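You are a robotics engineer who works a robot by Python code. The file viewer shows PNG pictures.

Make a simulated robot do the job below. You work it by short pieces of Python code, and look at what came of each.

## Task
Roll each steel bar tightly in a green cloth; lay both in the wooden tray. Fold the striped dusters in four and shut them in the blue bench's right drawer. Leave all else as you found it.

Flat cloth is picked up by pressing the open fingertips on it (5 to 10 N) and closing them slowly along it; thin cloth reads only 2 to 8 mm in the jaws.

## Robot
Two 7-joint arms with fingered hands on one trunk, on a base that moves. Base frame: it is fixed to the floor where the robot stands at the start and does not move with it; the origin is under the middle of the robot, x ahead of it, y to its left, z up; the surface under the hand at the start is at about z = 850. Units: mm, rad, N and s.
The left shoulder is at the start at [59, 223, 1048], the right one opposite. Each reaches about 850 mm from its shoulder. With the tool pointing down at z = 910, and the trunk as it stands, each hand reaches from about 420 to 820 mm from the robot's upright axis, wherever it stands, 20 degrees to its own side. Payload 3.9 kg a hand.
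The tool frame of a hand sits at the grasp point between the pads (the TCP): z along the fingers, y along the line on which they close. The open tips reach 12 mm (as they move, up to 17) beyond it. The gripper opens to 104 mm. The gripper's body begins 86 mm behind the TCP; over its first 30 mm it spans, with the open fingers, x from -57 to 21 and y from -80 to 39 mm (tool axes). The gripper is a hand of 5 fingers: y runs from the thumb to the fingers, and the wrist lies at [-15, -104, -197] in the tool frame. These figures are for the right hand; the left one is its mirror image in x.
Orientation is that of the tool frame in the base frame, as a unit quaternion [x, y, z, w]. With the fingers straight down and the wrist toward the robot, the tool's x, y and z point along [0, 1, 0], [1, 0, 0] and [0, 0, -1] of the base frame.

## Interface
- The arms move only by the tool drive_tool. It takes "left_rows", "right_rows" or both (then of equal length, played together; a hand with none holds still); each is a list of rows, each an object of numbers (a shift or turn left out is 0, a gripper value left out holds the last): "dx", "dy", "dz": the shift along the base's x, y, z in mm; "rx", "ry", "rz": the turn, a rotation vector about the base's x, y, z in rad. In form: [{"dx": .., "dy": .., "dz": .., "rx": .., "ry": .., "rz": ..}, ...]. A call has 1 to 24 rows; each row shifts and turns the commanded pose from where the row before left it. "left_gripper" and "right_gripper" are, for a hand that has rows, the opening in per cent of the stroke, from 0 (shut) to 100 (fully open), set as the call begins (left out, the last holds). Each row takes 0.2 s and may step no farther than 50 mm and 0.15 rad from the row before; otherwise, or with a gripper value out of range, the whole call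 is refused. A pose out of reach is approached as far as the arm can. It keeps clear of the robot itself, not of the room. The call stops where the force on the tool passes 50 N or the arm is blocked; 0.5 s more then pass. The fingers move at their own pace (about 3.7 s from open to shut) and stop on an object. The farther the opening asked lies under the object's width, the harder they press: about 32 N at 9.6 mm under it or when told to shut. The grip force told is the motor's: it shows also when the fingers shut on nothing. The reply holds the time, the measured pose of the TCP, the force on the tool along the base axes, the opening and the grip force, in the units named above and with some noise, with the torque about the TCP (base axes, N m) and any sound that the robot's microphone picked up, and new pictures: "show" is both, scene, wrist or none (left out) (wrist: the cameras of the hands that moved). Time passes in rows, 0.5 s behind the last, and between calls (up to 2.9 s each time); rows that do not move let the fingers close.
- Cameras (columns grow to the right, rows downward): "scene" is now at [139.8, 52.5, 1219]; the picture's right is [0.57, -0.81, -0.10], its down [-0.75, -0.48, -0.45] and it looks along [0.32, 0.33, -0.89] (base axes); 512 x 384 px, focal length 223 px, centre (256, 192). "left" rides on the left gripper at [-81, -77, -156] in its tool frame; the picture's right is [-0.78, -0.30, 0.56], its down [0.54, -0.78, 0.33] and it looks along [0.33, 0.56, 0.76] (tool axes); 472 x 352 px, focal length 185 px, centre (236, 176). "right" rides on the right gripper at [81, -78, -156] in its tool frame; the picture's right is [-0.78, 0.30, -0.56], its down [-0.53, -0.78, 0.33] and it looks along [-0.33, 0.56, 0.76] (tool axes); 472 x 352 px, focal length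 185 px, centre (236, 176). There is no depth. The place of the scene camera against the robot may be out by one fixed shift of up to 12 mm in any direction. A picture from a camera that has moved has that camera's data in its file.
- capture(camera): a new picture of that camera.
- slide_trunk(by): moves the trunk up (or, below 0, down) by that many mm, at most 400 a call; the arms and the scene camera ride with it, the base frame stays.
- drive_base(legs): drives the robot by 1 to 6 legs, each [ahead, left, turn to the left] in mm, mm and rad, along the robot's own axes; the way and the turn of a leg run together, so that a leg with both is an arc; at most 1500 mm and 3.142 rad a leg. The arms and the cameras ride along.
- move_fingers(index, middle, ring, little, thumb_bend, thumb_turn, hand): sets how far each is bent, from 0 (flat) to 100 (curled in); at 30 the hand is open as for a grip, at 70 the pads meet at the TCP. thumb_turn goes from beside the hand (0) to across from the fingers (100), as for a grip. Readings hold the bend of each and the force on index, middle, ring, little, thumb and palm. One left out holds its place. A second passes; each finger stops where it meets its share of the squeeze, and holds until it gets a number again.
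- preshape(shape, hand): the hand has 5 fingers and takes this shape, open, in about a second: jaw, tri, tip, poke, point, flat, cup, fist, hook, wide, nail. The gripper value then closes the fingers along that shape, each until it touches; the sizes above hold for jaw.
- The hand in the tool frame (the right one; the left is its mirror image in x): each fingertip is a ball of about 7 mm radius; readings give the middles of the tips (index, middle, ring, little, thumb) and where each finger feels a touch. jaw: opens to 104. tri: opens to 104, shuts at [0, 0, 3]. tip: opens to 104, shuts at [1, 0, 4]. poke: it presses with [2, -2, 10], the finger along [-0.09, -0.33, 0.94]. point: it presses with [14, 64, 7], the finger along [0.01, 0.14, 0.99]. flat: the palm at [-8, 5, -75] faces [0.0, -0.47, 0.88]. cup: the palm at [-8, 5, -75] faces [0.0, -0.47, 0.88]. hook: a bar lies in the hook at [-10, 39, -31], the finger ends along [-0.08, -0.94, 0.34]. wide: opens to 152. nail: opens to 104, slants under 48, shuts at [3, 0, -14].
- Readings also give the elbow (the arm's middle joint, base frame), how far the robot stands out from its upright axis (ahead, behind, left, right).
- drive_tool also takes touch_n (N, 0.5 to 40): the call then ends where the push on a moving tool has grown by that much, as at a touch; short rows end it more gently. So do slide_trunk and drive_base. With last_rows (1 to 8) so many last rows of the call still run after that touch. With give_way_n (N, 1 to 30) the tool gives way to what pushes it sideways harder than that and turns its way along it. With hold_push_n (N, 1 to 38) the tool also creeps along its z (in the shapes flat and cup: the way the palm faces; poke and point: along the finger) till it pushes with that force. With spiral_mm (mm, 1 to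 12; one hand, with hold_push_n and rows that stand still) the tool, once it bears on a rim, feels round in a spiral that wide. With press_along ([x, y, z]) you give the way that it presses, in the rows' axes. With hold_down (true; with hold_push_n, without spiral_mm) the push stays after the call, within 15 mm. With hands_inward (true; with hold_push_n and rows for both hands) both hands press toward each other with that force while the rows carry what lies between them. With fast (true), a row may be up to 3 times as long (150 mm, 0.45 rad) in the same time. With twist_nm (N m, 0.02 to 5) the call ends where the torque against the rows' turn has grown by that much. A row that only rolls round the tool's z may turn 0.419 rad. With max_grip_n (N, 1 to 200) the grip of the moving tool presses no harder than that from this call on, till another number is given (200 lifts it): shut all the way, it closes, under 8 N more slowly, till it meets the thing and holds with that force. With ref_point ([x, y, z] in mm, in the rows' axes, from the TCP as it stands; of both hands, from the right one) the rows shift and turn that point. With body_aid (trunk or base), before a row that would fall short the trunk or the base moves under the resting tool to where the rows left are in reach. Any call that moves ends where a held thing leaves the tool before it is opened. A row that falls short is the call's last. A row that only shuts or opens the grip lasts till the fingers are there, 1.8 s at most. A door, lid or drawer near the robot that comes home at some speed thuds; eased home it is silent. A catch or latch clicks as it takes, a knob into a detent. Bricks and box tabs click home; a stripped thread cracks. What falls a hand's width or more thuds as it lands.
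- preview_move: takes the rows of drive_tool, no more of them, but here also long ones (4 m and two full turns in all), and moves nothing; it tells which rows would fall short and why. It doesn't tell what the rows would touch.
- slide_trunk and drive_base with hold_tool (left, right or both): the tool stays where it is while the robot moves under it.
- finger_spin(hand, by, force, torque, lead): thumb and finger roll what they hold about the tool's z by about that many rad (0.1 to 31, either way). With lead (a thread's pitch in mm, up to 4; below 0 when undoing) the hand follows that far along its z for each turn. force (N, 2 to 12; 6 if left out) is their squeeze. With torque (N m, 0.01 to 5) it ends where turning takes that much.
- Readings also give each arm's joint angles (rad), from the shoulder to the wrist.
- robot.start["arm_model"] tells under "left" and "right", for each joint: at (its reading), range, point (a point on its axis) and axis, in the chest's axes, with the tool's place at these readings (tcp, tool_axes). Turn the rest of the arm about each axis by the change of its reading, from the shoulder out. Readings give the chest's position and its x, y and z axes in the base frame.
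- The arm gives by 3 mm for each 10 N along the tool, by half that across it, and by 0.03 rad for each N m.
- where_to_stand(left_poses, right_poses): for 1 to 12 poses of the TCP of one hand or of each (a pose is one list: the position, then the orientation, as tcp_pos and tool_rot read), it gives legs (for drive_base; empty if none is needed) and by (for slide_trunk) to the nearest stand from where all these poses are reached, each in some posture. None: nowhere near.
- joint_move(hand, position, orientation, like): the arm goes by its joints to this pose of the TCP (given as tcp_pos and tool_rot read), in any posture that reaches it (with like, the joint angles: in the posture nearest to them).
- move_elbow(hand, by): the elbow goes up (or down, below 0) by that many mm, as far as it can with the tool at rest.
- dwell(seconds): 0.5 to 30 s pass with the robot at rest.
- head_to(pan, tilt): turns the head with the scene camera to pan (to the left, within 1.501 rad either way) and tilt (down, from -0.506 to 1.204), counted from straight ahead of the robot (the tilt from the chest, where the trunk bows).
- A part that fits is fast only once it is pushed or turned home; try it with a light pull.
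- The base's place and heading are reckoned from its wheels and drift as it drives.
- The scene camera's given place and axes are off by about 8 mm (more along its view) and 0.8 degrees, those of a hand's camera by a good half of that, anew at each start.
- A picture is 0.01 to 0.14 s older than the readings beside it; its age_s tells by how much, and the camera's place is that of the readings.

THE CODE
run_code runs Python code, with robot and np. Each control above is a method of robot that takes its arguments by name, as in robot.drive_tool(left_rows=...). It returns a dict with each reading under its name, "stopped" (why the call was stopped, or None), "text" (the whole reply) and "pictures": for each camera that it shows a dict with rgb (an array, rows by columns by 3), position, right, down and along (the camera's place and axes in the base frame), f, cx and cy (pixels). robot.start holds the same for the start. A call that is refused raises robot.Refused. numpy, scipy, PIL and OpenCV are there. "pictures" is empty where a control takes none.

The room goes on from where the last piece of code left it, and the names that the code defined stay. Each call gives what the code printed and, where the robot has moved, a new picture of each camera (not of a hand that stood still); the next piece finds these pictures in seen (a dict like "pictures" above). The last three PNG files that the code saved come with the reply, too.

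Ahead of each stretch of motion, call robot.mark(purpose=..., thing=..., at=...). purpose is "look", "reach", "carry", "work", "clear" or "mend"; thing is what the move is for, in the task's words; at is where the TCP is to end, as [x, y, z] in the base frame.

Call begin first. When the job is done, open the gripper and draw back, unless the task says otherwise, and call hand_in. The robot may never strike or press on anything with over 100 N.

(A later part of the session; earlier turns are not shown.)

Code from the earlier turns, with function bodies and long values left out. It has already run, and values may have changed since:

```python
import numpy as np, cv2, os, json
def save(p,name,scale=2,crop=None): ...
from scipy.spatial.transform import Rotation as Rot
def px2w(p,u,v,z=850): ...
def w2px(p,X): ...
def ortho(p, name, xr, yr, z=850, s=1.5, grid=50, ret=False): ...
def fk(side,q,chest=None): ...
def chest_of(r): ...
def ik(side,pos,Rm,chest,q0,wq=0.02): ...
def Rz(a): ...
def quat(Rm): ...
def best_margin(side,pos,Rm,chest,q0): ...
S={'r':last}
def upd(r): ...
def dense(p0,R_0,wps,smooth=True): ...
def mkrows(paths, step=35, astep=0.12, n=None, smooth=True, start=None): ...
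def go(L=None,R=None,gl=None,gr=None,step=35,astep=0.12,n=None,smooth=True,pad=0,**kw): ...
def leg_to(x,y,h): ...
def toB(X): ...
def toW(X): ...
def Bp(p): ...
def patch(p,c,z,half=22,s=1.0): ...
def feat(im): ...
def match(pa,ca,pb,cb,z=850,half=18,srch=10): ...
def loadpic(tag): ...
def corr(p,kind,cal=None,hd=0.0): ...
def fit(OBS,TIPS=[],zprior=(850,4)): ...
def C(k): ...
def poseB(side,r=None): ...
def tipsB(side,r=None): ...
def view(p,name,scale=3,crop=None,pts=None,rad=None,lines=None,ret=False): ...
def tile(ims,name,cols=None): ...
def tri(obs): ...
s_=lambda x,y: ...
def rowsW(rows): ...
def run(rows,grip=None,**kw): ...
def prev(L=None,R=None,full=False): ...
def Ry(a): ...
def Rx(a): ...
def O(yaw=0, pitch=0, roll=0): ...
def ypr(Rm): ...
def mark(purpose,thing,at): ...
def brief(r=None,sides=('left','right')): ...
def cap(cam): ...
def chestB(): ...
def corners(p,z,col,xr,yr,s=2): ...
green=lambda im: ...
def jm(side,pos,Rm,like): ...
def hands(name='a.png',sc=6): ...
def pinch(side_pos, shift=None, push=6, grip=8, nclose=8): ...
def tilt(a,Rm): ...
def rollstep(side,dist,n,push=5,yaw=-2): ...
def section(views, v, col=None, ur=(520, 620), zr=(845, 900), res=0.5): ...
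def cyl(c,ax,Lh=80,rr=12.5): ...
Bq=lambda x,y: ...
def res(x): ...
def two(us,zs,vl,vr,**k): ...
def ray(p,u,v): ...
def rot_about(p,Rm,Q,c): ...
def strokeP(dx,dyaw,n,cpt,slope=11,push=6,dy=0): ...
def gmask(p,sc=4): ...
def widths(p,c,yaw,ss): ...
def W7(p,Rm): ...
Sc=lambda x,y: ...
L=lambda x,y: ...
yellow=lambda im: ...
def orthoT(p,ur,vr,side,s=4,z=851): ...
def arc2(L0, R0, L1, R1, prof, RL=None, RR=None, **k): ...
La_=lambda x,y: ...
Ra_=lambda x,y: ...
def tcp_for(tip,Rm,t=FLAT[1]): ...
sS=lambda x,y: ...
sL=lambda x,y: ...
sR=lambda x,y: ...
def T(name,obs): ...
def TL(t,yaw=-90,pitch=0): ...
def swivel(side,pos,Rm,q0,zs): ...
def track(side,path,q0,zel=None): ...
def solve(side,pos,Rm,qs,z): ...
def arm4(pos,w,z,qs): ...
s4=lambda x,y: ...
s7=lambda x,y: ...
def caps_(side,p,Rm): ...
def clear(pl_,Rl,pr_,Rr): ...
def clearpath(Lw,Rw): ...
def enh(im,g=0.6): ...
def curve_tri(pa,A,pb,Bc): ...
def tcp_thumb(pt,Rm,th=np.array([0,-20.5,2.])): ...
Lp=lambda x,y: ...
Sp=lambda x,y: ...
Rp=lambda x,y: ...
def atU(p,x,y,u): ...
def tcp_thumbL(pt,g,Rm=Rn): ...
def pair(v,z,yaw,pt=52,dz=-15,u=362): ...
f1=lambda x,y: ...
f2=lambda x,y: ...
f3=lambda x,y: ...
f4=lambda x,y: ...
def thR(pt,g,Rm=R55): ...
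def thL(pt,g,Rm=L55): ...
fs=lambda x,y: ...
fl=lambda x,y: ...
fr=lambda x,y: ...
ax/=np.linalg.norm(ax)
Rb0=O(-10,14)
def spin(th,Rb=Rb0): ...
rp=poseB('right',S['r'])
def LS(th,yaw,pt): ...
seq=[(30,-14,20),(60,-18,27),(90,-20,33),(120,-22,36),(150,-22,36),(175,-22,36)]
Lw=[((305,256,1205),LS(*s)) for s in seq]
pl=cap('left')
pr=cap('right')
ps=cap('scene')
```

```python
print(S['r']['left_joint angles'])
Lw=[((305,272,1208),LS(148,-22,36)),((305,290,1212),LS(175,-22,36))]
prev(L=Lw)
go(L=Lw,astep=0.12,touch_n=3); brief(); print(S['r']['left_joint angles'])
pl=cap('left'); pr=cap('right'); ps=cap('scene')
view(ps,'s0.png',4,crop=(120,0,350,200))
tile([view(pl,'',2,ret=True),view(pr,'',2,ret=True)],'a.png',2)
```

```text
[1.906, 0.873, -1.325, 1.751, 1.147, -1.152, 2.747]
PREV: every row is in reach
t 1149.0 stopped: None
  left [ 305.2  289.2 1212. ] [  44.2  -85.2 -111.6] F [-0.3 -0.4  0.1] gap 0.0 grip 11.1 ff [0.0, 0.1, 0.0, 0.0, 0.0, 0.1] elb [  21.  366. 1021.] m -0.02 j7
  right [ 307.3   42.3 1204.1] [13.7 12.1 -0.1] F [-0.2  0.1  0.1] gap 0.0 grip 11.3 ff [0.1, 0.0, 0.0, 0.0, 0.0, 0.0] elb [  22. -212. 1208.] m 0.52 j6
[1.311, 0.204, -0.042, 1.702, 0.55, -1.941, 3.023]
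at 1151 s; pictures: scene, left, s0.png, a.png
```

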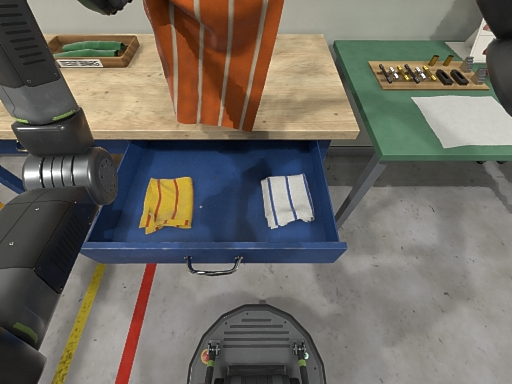

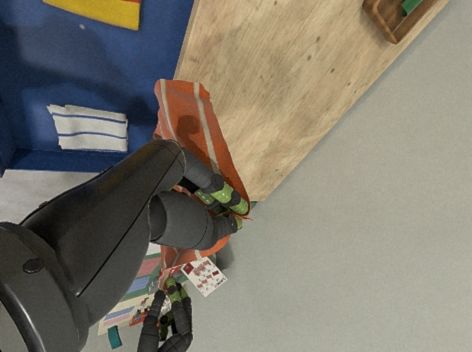

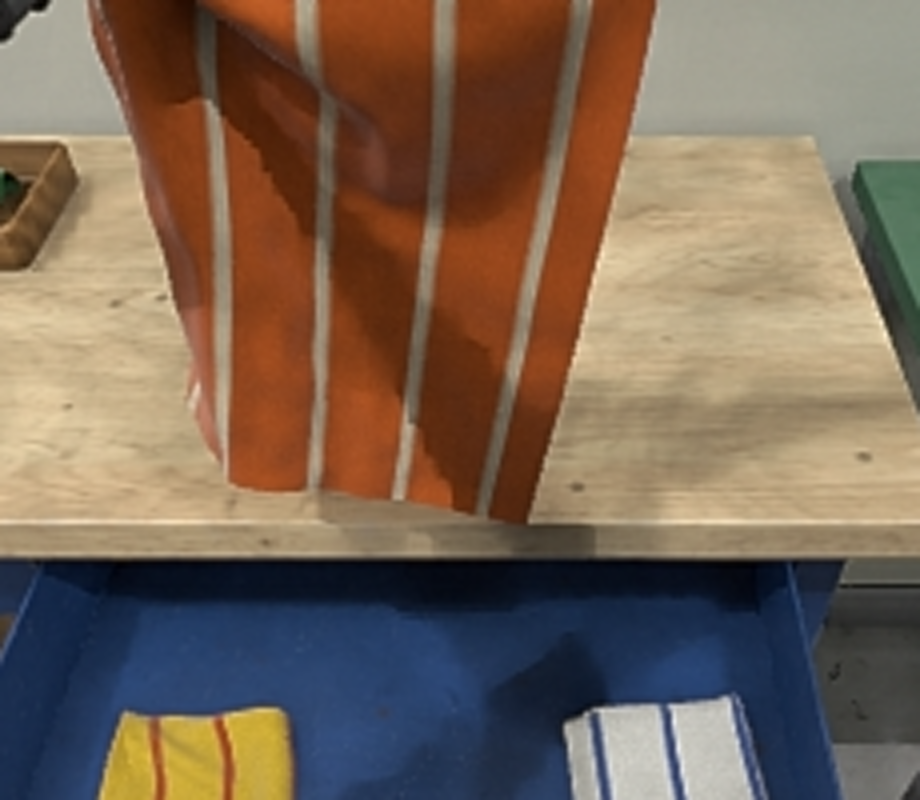

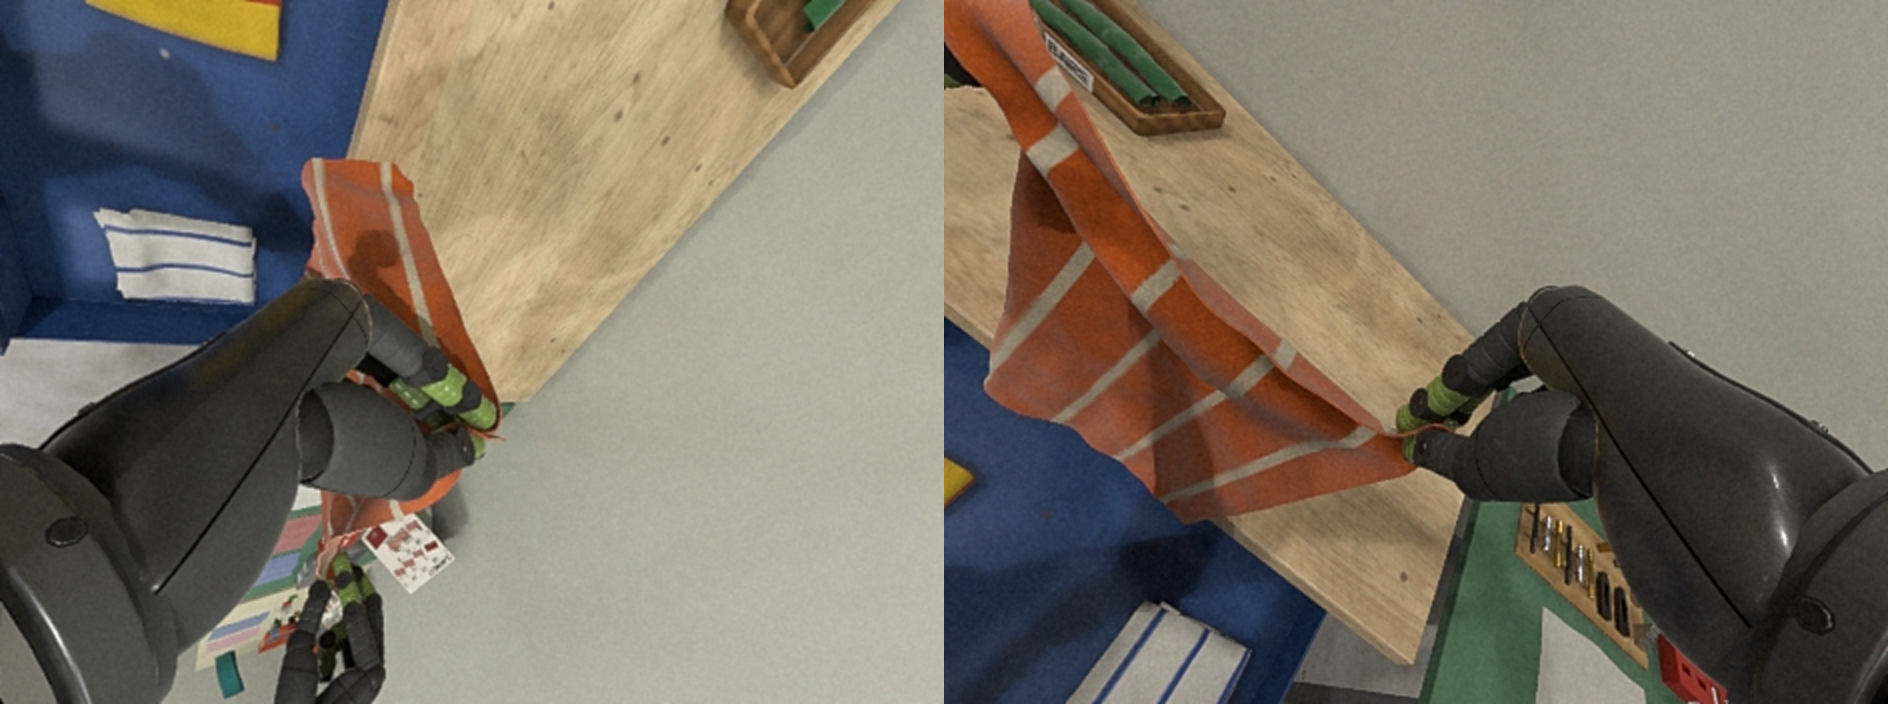

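```python
Lw=[((270,312,1210),LS(170,-18,36)),((245,325,1185),LS(168,-16,36)),((250,325,1160),LS(166,-16,36)),((300,305,1155),LS(164,-16,36)),((345,280,1140),LS(160,-16,36))]
Rw=[((270,55,1204),O(14,12)),((245,66,1179),O(14,12)),((250,66,1154),O(14,12)),((300,46,1149),O(14,12)),((345,21,1134),O(14,16))]
Lw2=[((400,275,1090),LS(150,-16,34)),((450,275,1045),LS(140,-16,32))]
Rw2=[((400,16,1085),O(10,25)),((450,16,1040),O(8,33))]
prev(L=Lw+Lw2,R=Rw+Rw2); clearpath(Lw+Lw2,Rw+Rw2)
```

```text
PREV: left hand would fall short: row 1, 2 (row 1: joint 6, 7 at its end (1 is at the shoulder); short by 6.0 mm and 0.017 rad; another posture of the arm reaches the last pose; with body_aid the robot looks for a place from which the rows are in reach)
clear [(np.float64(181.5), 2, 0), (np.float64(184.9), 2, 0), (np.float64(184.9), 2, 0), (np.float64(185.7), 2, 0), (np.float64(186.5), 2, 0), (np.float64(178.6), 2, 0), (np.float64(175.4), 2, 0)]
at 1153 s; pictures: scene
```

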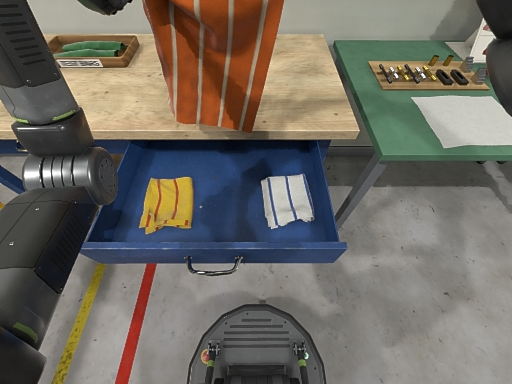

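```python
Lw=[((285,303,1210),LS(163,-20,38)),((250,322,1188),LS(160,-18,40)),((250,324,1160),LS(160,-18,40))]
Rw=[((285,50,1204),O(14,12)),((250,66,1182),O(14,12)),((250,66,1154),O(14,12))]
prev(L=Lw,R=Rw)
mark('mend','orange striped duster: first fold anew',(250,324,1160))
go(L=Lw,R=Rw,step=16,touch_n=3); brief()
pl=cap('left'); pr=cap('right'); ps=cap('scene')
view(ps,'s0.png',4,crop=(100,0,330,200))
tile([view(pl,'',2,ret=True),view(pr,'',2,ret=True)],'a.png',2)
```

```text
PREV: every row is in reach
t 1157.4 stopped: None
  left [ 249.7  324.3 1160. ] [  50.8  -70.8 -102.9] F [ 0.  -0.7  0. ] gap 0.0 grip 10.8 ff [0.0, 0.0, 0.0, 0.0, 0.1, 0.0] elb [-24. 406. 948.] m 0.10 j6
  right [ 249.6   65.9 1154.4] [14.2 12.1 -0.1] F [0.1 0.4 0. ] gap 0.0 grip 11.1 ff [0.0, 0.0, 0.0, 0.1, 0.1, 0.0] elb [  24. -233. 1176.] m 0.44 j6
at 1158 s; pictures: scene, right, left, s0.png, a.png
```

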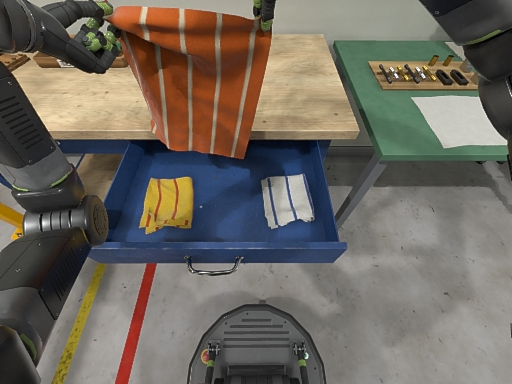

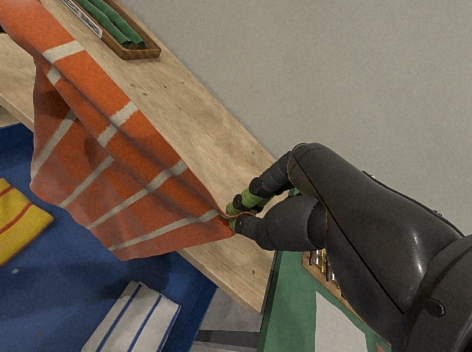

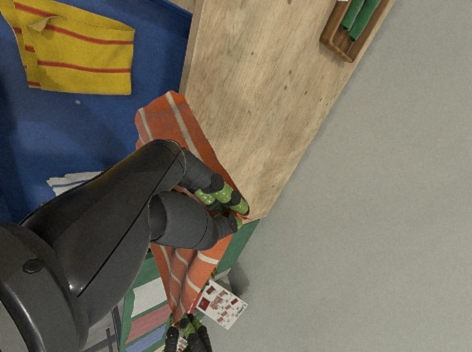

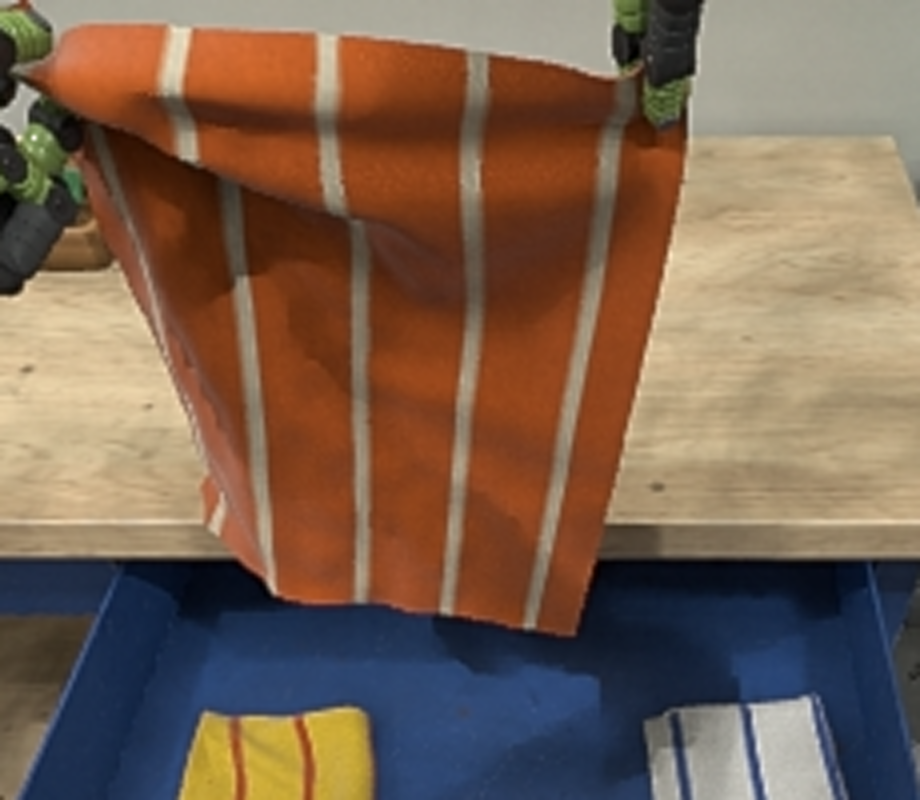

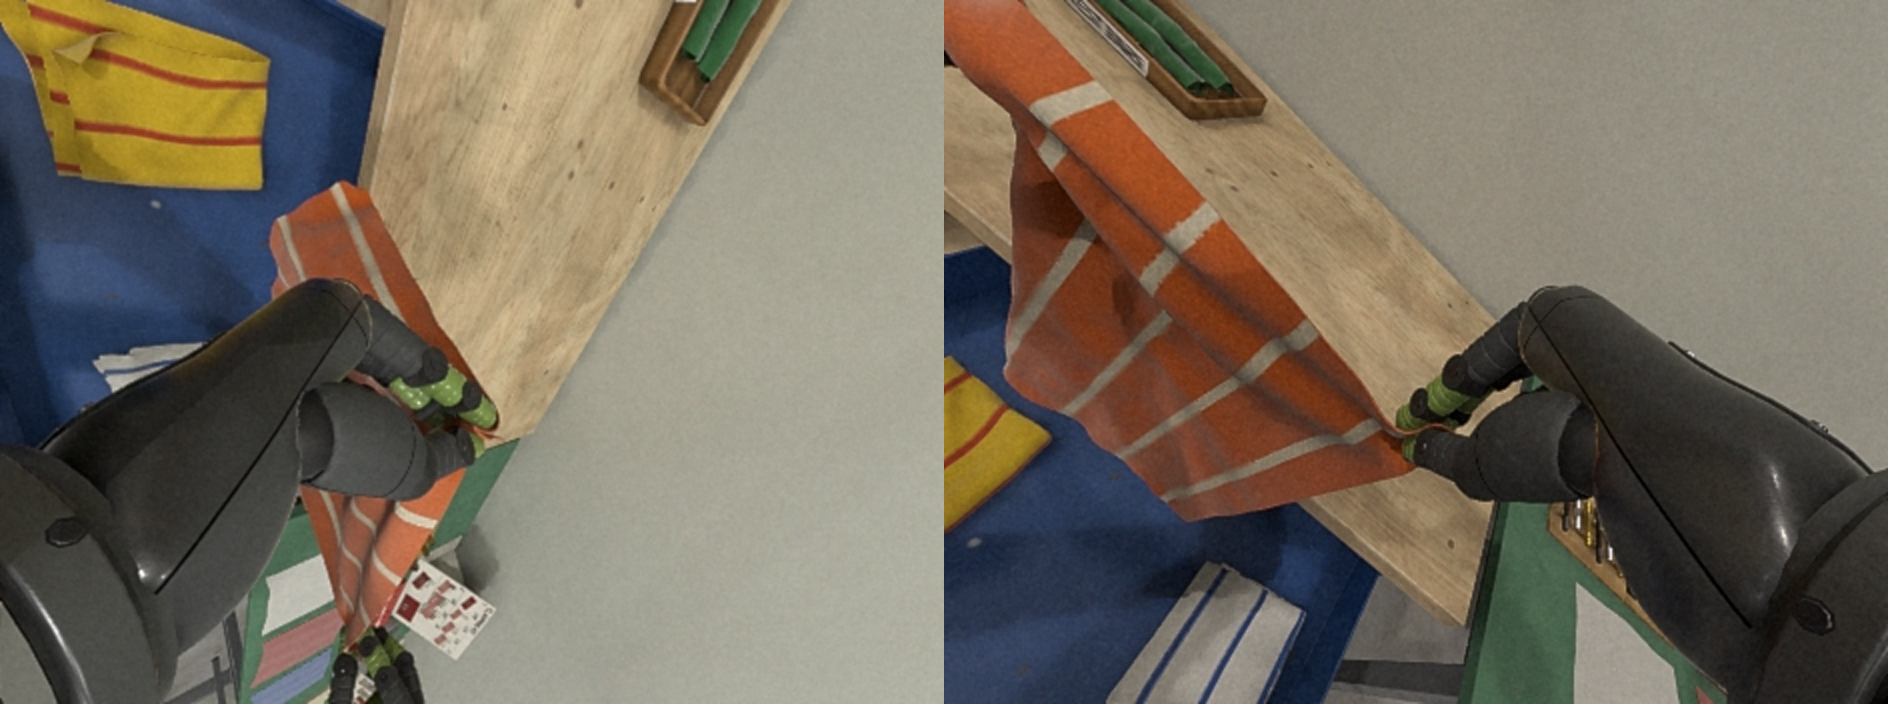

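```python
a=view(pl,'',8,crop=(125,80,215,150),ret=True); b=view(ps,'',12,crop=(140,110,200,157),ret=True); tile([a,b],'a.png',2)
T('s1 end',[(pl,(169.5,92)),(ps,(153.8,133))]); T('s2 end',[(pl,(141,109)),(ps,(168.5,148.7))]); T('s5 end',[(pr,((1166-944)/2,250)),(ps,(232.5,157))]); T('s3 end',[(pr,((1066-944)/2,207)),(ps,(190.5,150.7))])
```

```text
s1 end [280.  361.7 885.5] [[0.4, 0.5], [-0.2, 0.3]]
s2 end [237.6 316.7 868.9] [[-0.0, -0.0], [0.0, -0.0]]
s5 end [243.3 145.4 829.7] [[-0.4, -0.2], [0.3, -0.0]]
s3 end [240.9 260.5 857.8] [[0.2, 0.1], [-0.1, -0.0]]
at 1158 s; pictures: a.png
```

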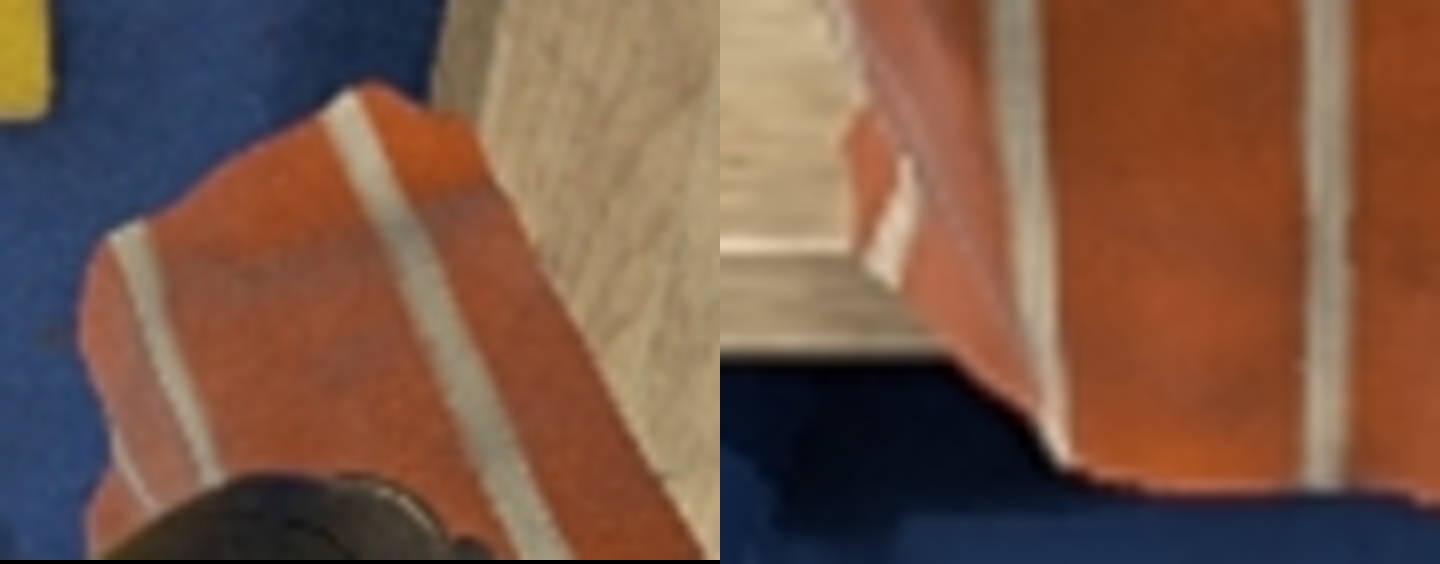

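```python
Lw=[((250,320,1100),LS(158,-18,38)),((262,318,1078),LS(158,-18,38)),((305,295,1078),LS(156,-18,38)),((350,270,1072),LS(152,-18,36))]
Rw=[((250,66,1138),O(14,12)),((262,66,1130),O(14,12)),((305,43,1130),O(14,12)),((350,18,1124),O(14,16))]
prev(L=Lw,R=Rw); clearpath(Lw,Rw)
go(L=Lw[:2],R=Rw[:2],step=16,touch_n=3); brief()
pl=cap('left'); pr=cap('right'); ps=cap('scene')
view(ps,'s0.png',4,crop=(100,0,330,200))
tile([view(pl,'',2,ret=True),view(pr,'',2,ret=True)],'a.png',2)
```

```text
PREV: every row is in reach
clear [(np.float64(196.3), 2, 0), (np.float64(207.3), 3, 0), (np.float64(210.2), 3, 0), (np.float64(204.5), 3, 0)]
t 1161.5 stopped: None
  left [ 262.2  318.  1077.8] [ 56.5 -69.8 -95.6] F [ 0.3 -0.1 -0.1] gap 0.0 grip 10.9 ff [0.0, 0.0, 0.0, 0.1, 0.1, 0.0] elb [-67. 406. 893.] m 0.23 j7
  right [ 261.9   66.3 1129.7] [13.9 12.1 -0.1] F [ 0.   0.  -0.2] gap 0.0 grip 11.7 ff [0.0, 0.0, 0.0, 0.1, 0.0, 0.0] elb [  27. -233. 1161.] m 0.48 j6
at 1162 s; pictures: scene, right, left, s0.png, a.png
```

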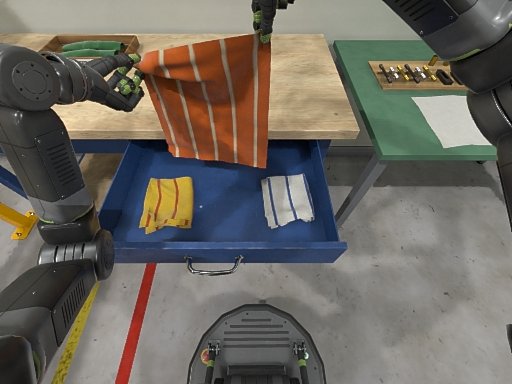

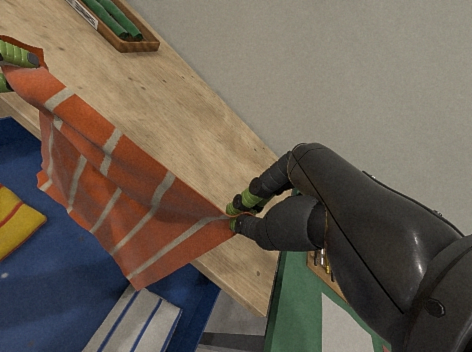

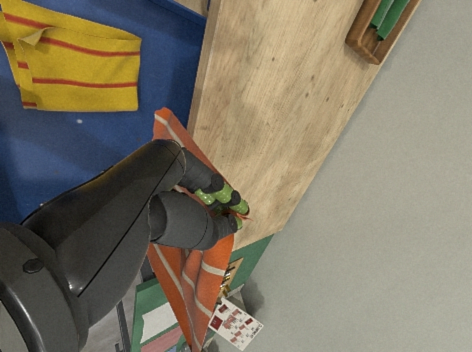

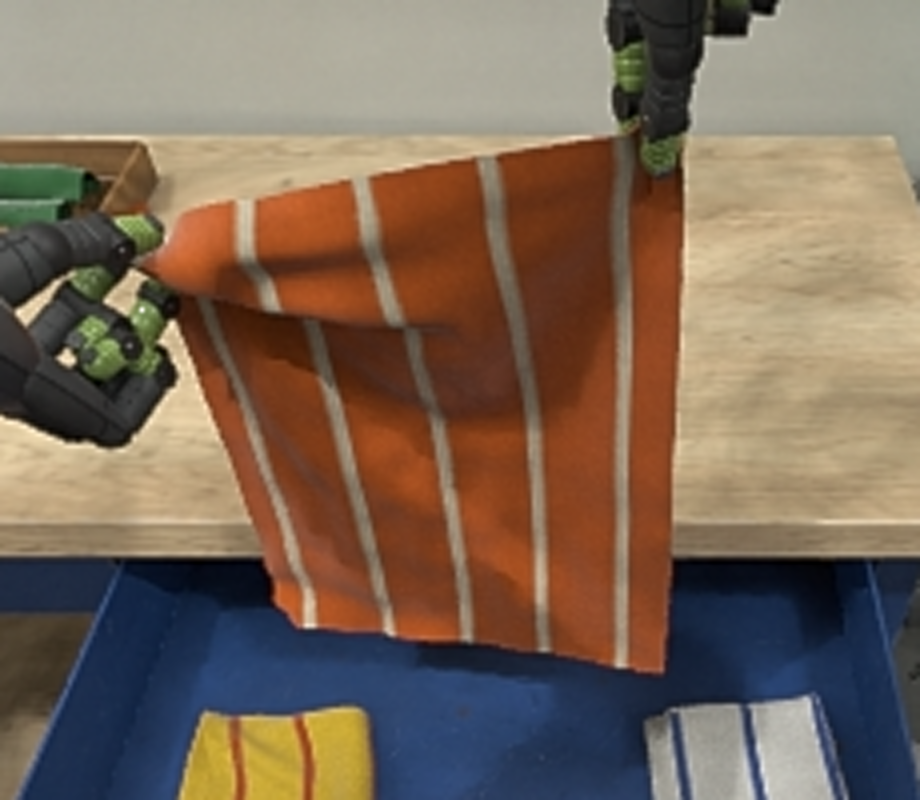

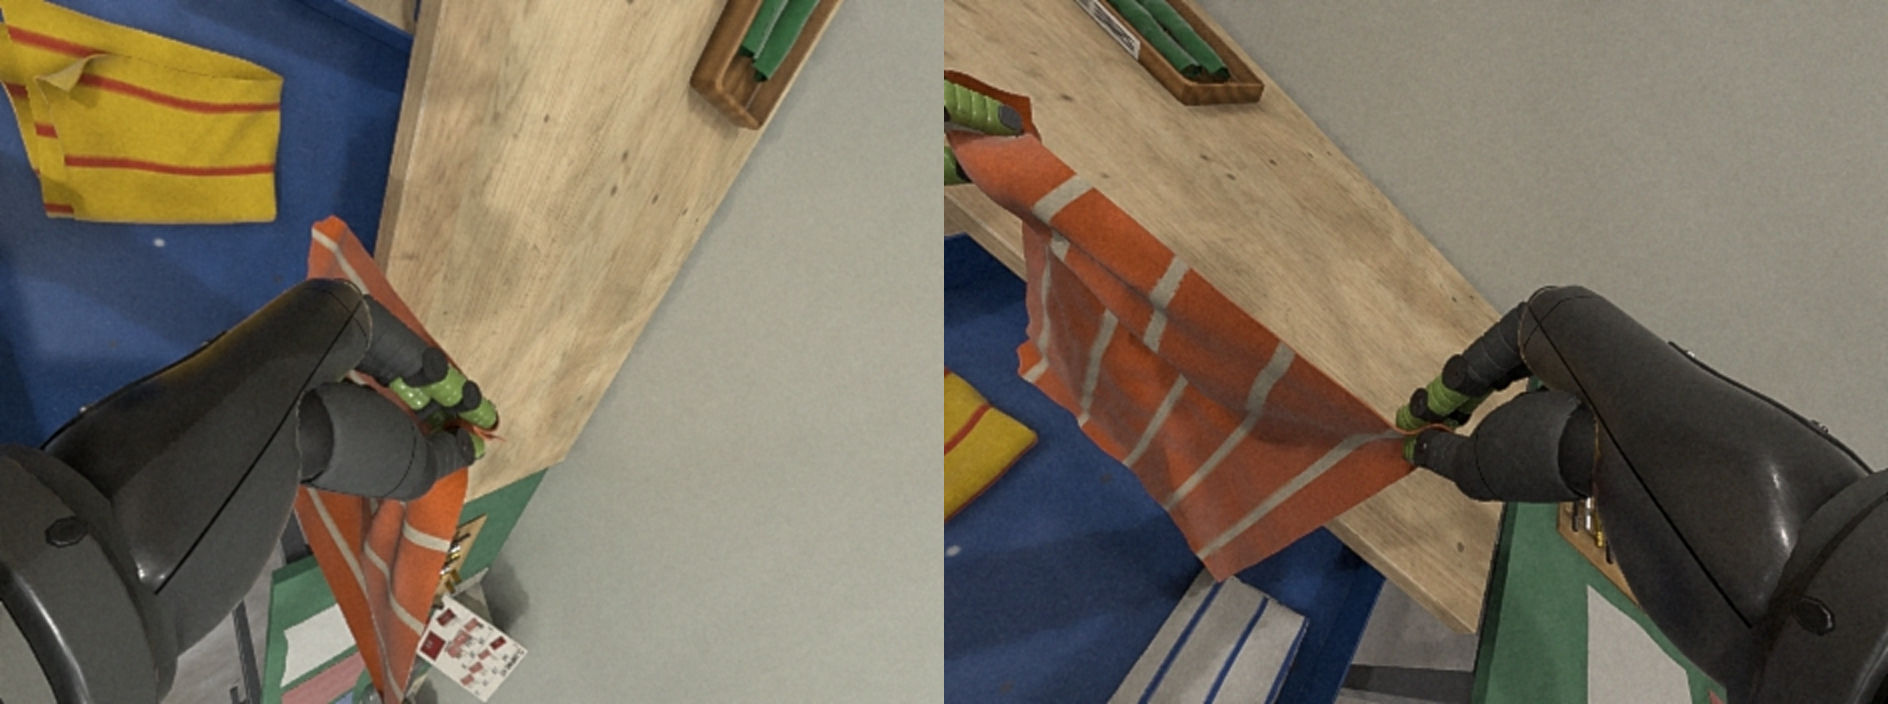

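```python
Lw=[((305,298,1082),LS(152,-18,36)),((350,278,1078),LS(146,-18,34)),((400,275,1040),LS(138,-18,32))]
Rw=[((305,46,1134),O(14,12)),((350,26,1128),O(14,16)),((405,23,1088),O(10,25))]
prev(L=Lw,R=Rw); clearpath(Lw,Rw)
go(L=Lw[:2],R=Rw[:2],step=16); brief()
if toB(S['r']['left_elbow'])[2]>885:
    go(L=Lw[2:],R=Rw[2:],step=16); brief()
pl=cap('left'); pr=cap('right'); ps=cap('scene')
view(ps,'s0.png',4,crop=(100,0,330,200))
tile([view(pl,'',2,ret=True),view(pr,'',2,ret=True)],'a.png',2)
```

```text
PREV: every row is in reach
clear [(np.float64(207.4), 3, 0), (np.float64(201.4), 3, 0), (np.float64(186.6), 3, 0)]
t 1164.7 stopped: None
  left [ 350.3  278.5 1078. ] [ 64.7 -60.3 -81.2] F [ 0.1 -0.4  0. ] gap 0.0 grip 10.6 ff [0.0, 0.0, 0.0, 0.0, 0.0, 0.1] elb [-24. 387. 939.] m 0.40 j7
  right [ 349.5   25.7 1127.9] [14.1 15.7 -0. ] F [ 0.   0.2 -0.1] gap 0.0 grip 10.5 ff [0.0, 0.0, 0.1, 0.1, 0.0, 0.0] elb [  28. -235. 1154.] m 0.70 j6
t 1166.5 stopped: None
  left [ 400.   274.8 1039.9] [ 64.7 -53.3 -76.2] F [-0.2 -0.4  0.1] gap 0.0 grip 11.2 ff [0.1, 0.0, 0.0, 0.0, 0.0, 0.0] elb [-17. 388. 948.] m 0.57 j7
  right [ 404.8   23.  1088.1] [10.1 25.1 -0. ] F [ 0.1  0.2 -0.2] gap 0.0 grip 10.3 ff [0.0, 0.0, 0.0, 0.0, 0.0, 0.1] elb [  33. -228. 1119.] m 0.71 j2
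at 1167 s; pictures: scene, right, left, s0.png, a.png
```

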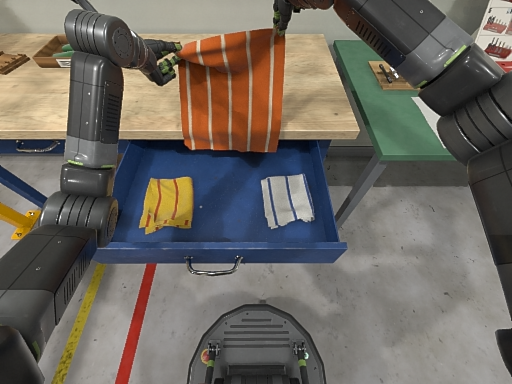

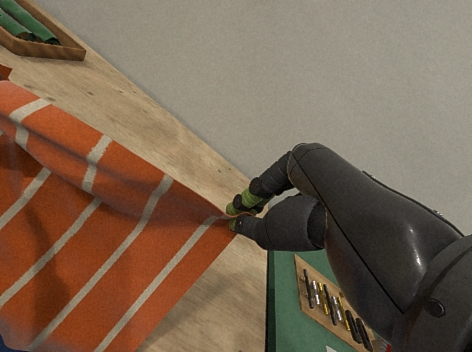

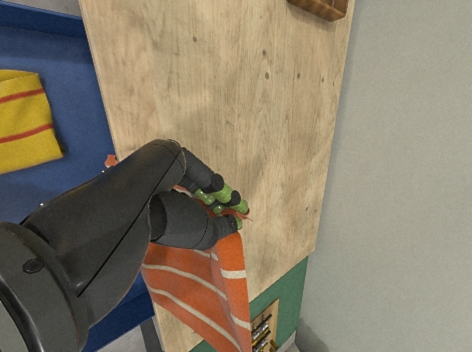

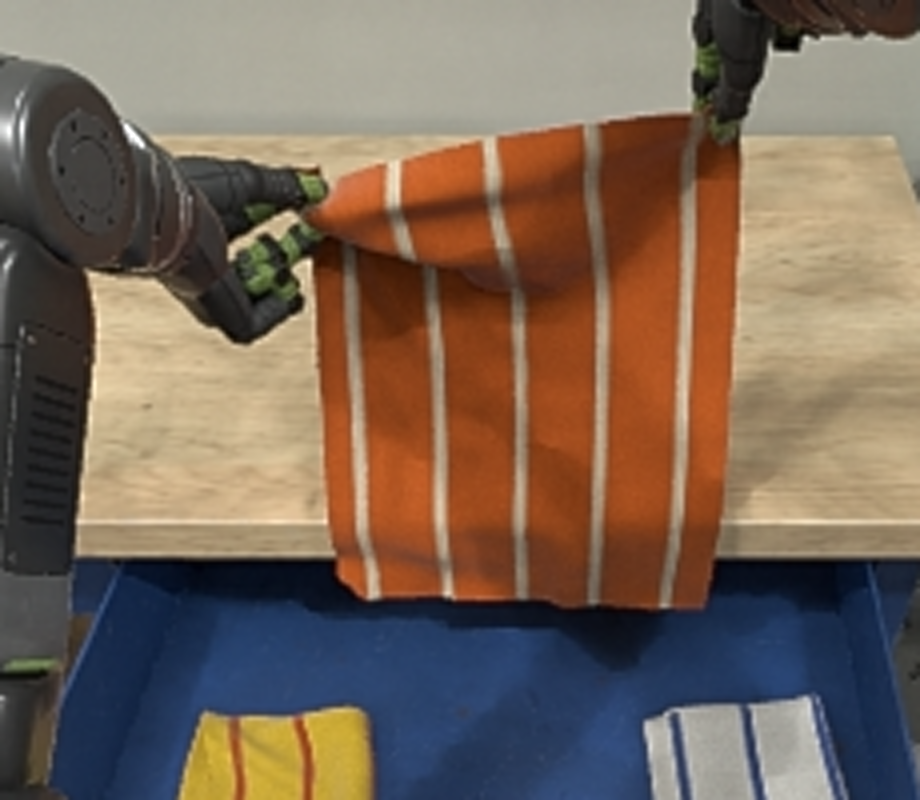

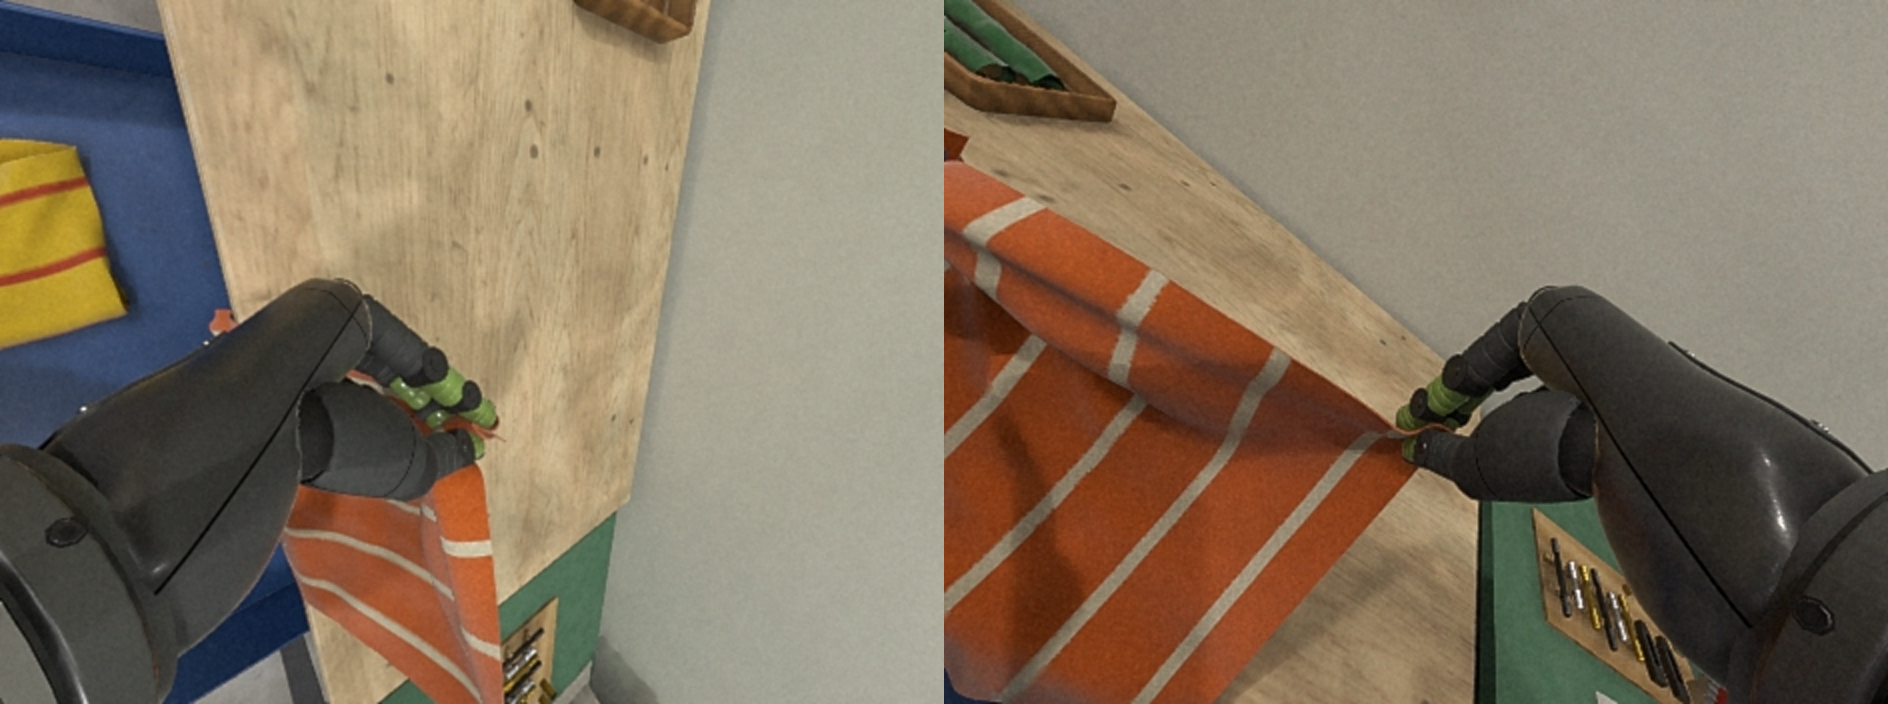

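```python
Lw=[((392,272,1015),LS(132,-18,28)),((378,270,994),LS(128,-18,24))]
Rw=[((410,21,1055),O(8,33)),((412,20,1020),O(6,40))]
prev(L=Lw,R=Rw); clearpath(Lw,Rw)
mark('work','orange striped duster: first fold',(516,270,994))
go(L=Lw,R=Rw,step=18); brief()
print(toB([*S['r']['robot x, y, heading'][:2],0]),S['r']['robot x, y, heading'])
```

```text
PREV: every row is in reach
clear [(np.float64(175.0), 3, 0), (np.float64(167.2), 2, 0)]
t 1168.0 stopped: None
  left [378.2 269.9 993.5] [ 69.8 -45.8 -62. ] F [-0.  -0.6 -0.4] gap 0.0 grip 10.6 ff [0.0, 0.0, 0.0, 0.1, 0.1, 0.0] elb [-26. 399. 940.] m 0.52 j6
  right [ 412.    19.9 1019.5] [ 5.6 39.9  0.4] F [ 0.1  0.4 -0.1] gap 0.0 grip 11.3 ff [0.0, 0.0, 0.0, 0.0, 0.0, 0.0] elb [  19. -249. 1048.] m 0.78 j2
[-322.96048996   74.37803387    0.        ] [-331.4, 3.1, 0.222]
at 1168 s; pictures: scene, right, left
```

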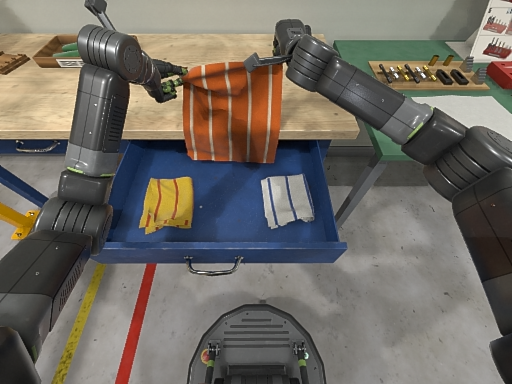

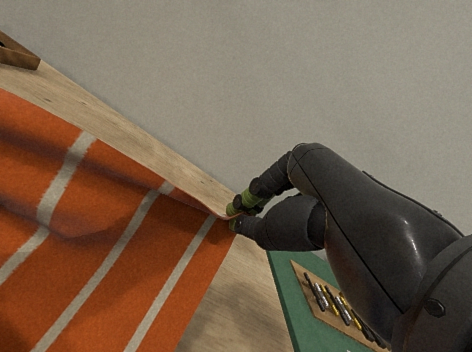

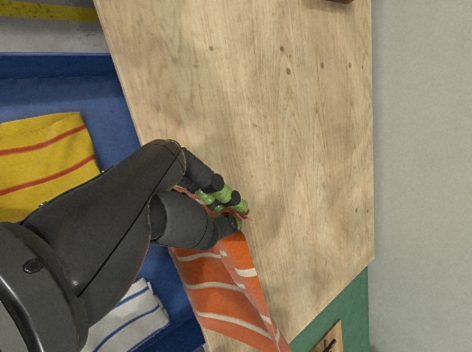

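```python
brief()
p=cap('scene'); view(p,'s.png',2)
```

```text
t 1168.0 stopped: None
  left [378.2 269.9 993.5] [ 69.8 -45.8 -62. ] F [-0.  -0.6 -0.4] gap 0.0 grip 10.6 ff [0.0, 0.0, 0.0, 0.1, 0.1, 0.0] elb [-26. 399. 940.] m 0.52 j6
  right [ 412.    19.9 1019.5] [ 5.6 39.9  0.4] F [ 0.1  0.4 -0.1] gap 0.0 grip 11.3 ff [0.0, 0.0, 0.0, 0.0, 0.0, 0.0] elb [  19. -249. 1048.] m 0.78 j2
at 1168 s; pictures: s.png
```

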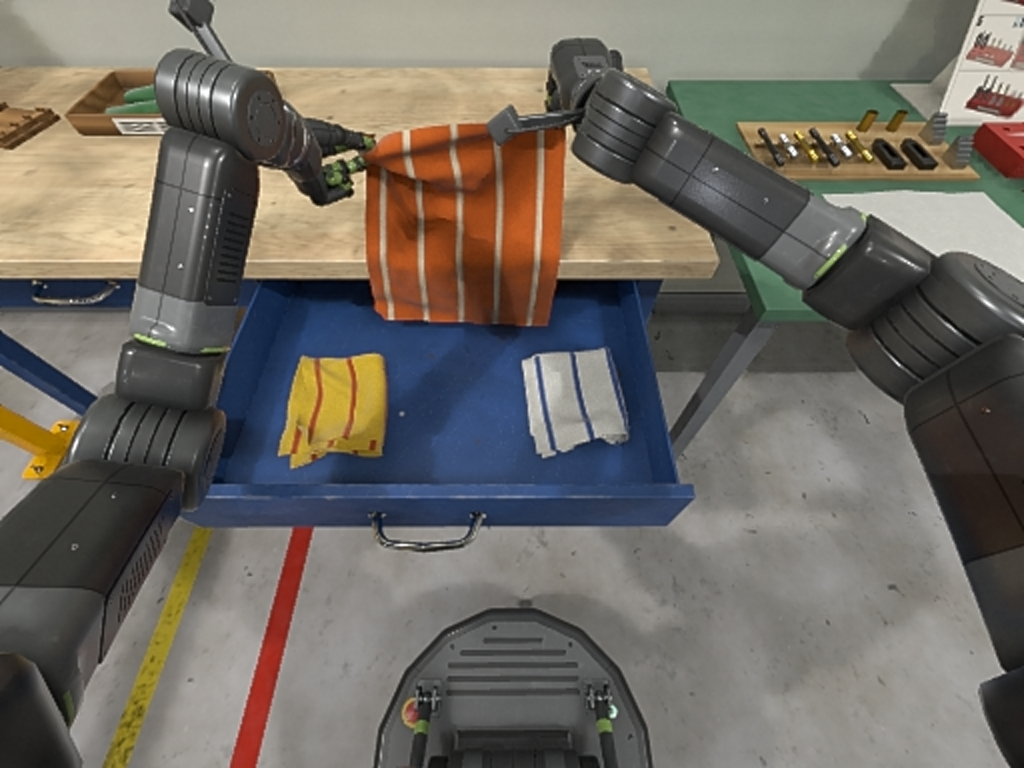

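```python
print(S['r']['robot x, y, heading'], toB(list(S['r']['robot x, y, heading'][:2])+[0]), [ (k,v) for k,v in S['r'].items() if 'stands' in k])
mark('work','orange striped duster',(547,20,1020))
r=upd(robot.drive_base(legs=[[135,0,0]]))
brief()
print(toB(list(S['r']['robot x, y, heading'][:2])+[0]))
p=cap('scene'); view(p,'s.png',2)
pl=cap('left'); pr=cap('right')
tile([view(pl,'',2,ret=True),view(pr,'',2,ret=True)],'h.png',2)
```

```text
[-331.4, 3.1, 0.222] [-322.96048996   74.37803387    0.        ] [('stands out', [750.0, 400.0, 390.0, 400.0])]
t 1170.4 stopped: None
  left [510.  271.  994.5] [ 69.7 -45.8 -62.4] F [-0.3 -0.5 -0.1] gap 0.0 grip 10.9 ff [0.1, 0.0, 0.0, 0.1, 0.1, 0.0] elb [106. 401. 940.] m 0.52 j6
  right [ 544.1   21.1 1019.9] [ 5.8 39.9  0.3] F [-0.4  0.1 -0.5] gap 0.0 grip 11.0 ff [0.1, 0.0, 0.0, 0.0, 0.0, 0.0] elb [ 152. -249. 1048.] m 0.78 j2
[-187.7809341    74.88565143    0.        ]
at 1170 s; pictures: scene, right, left, s.png, h.png
```

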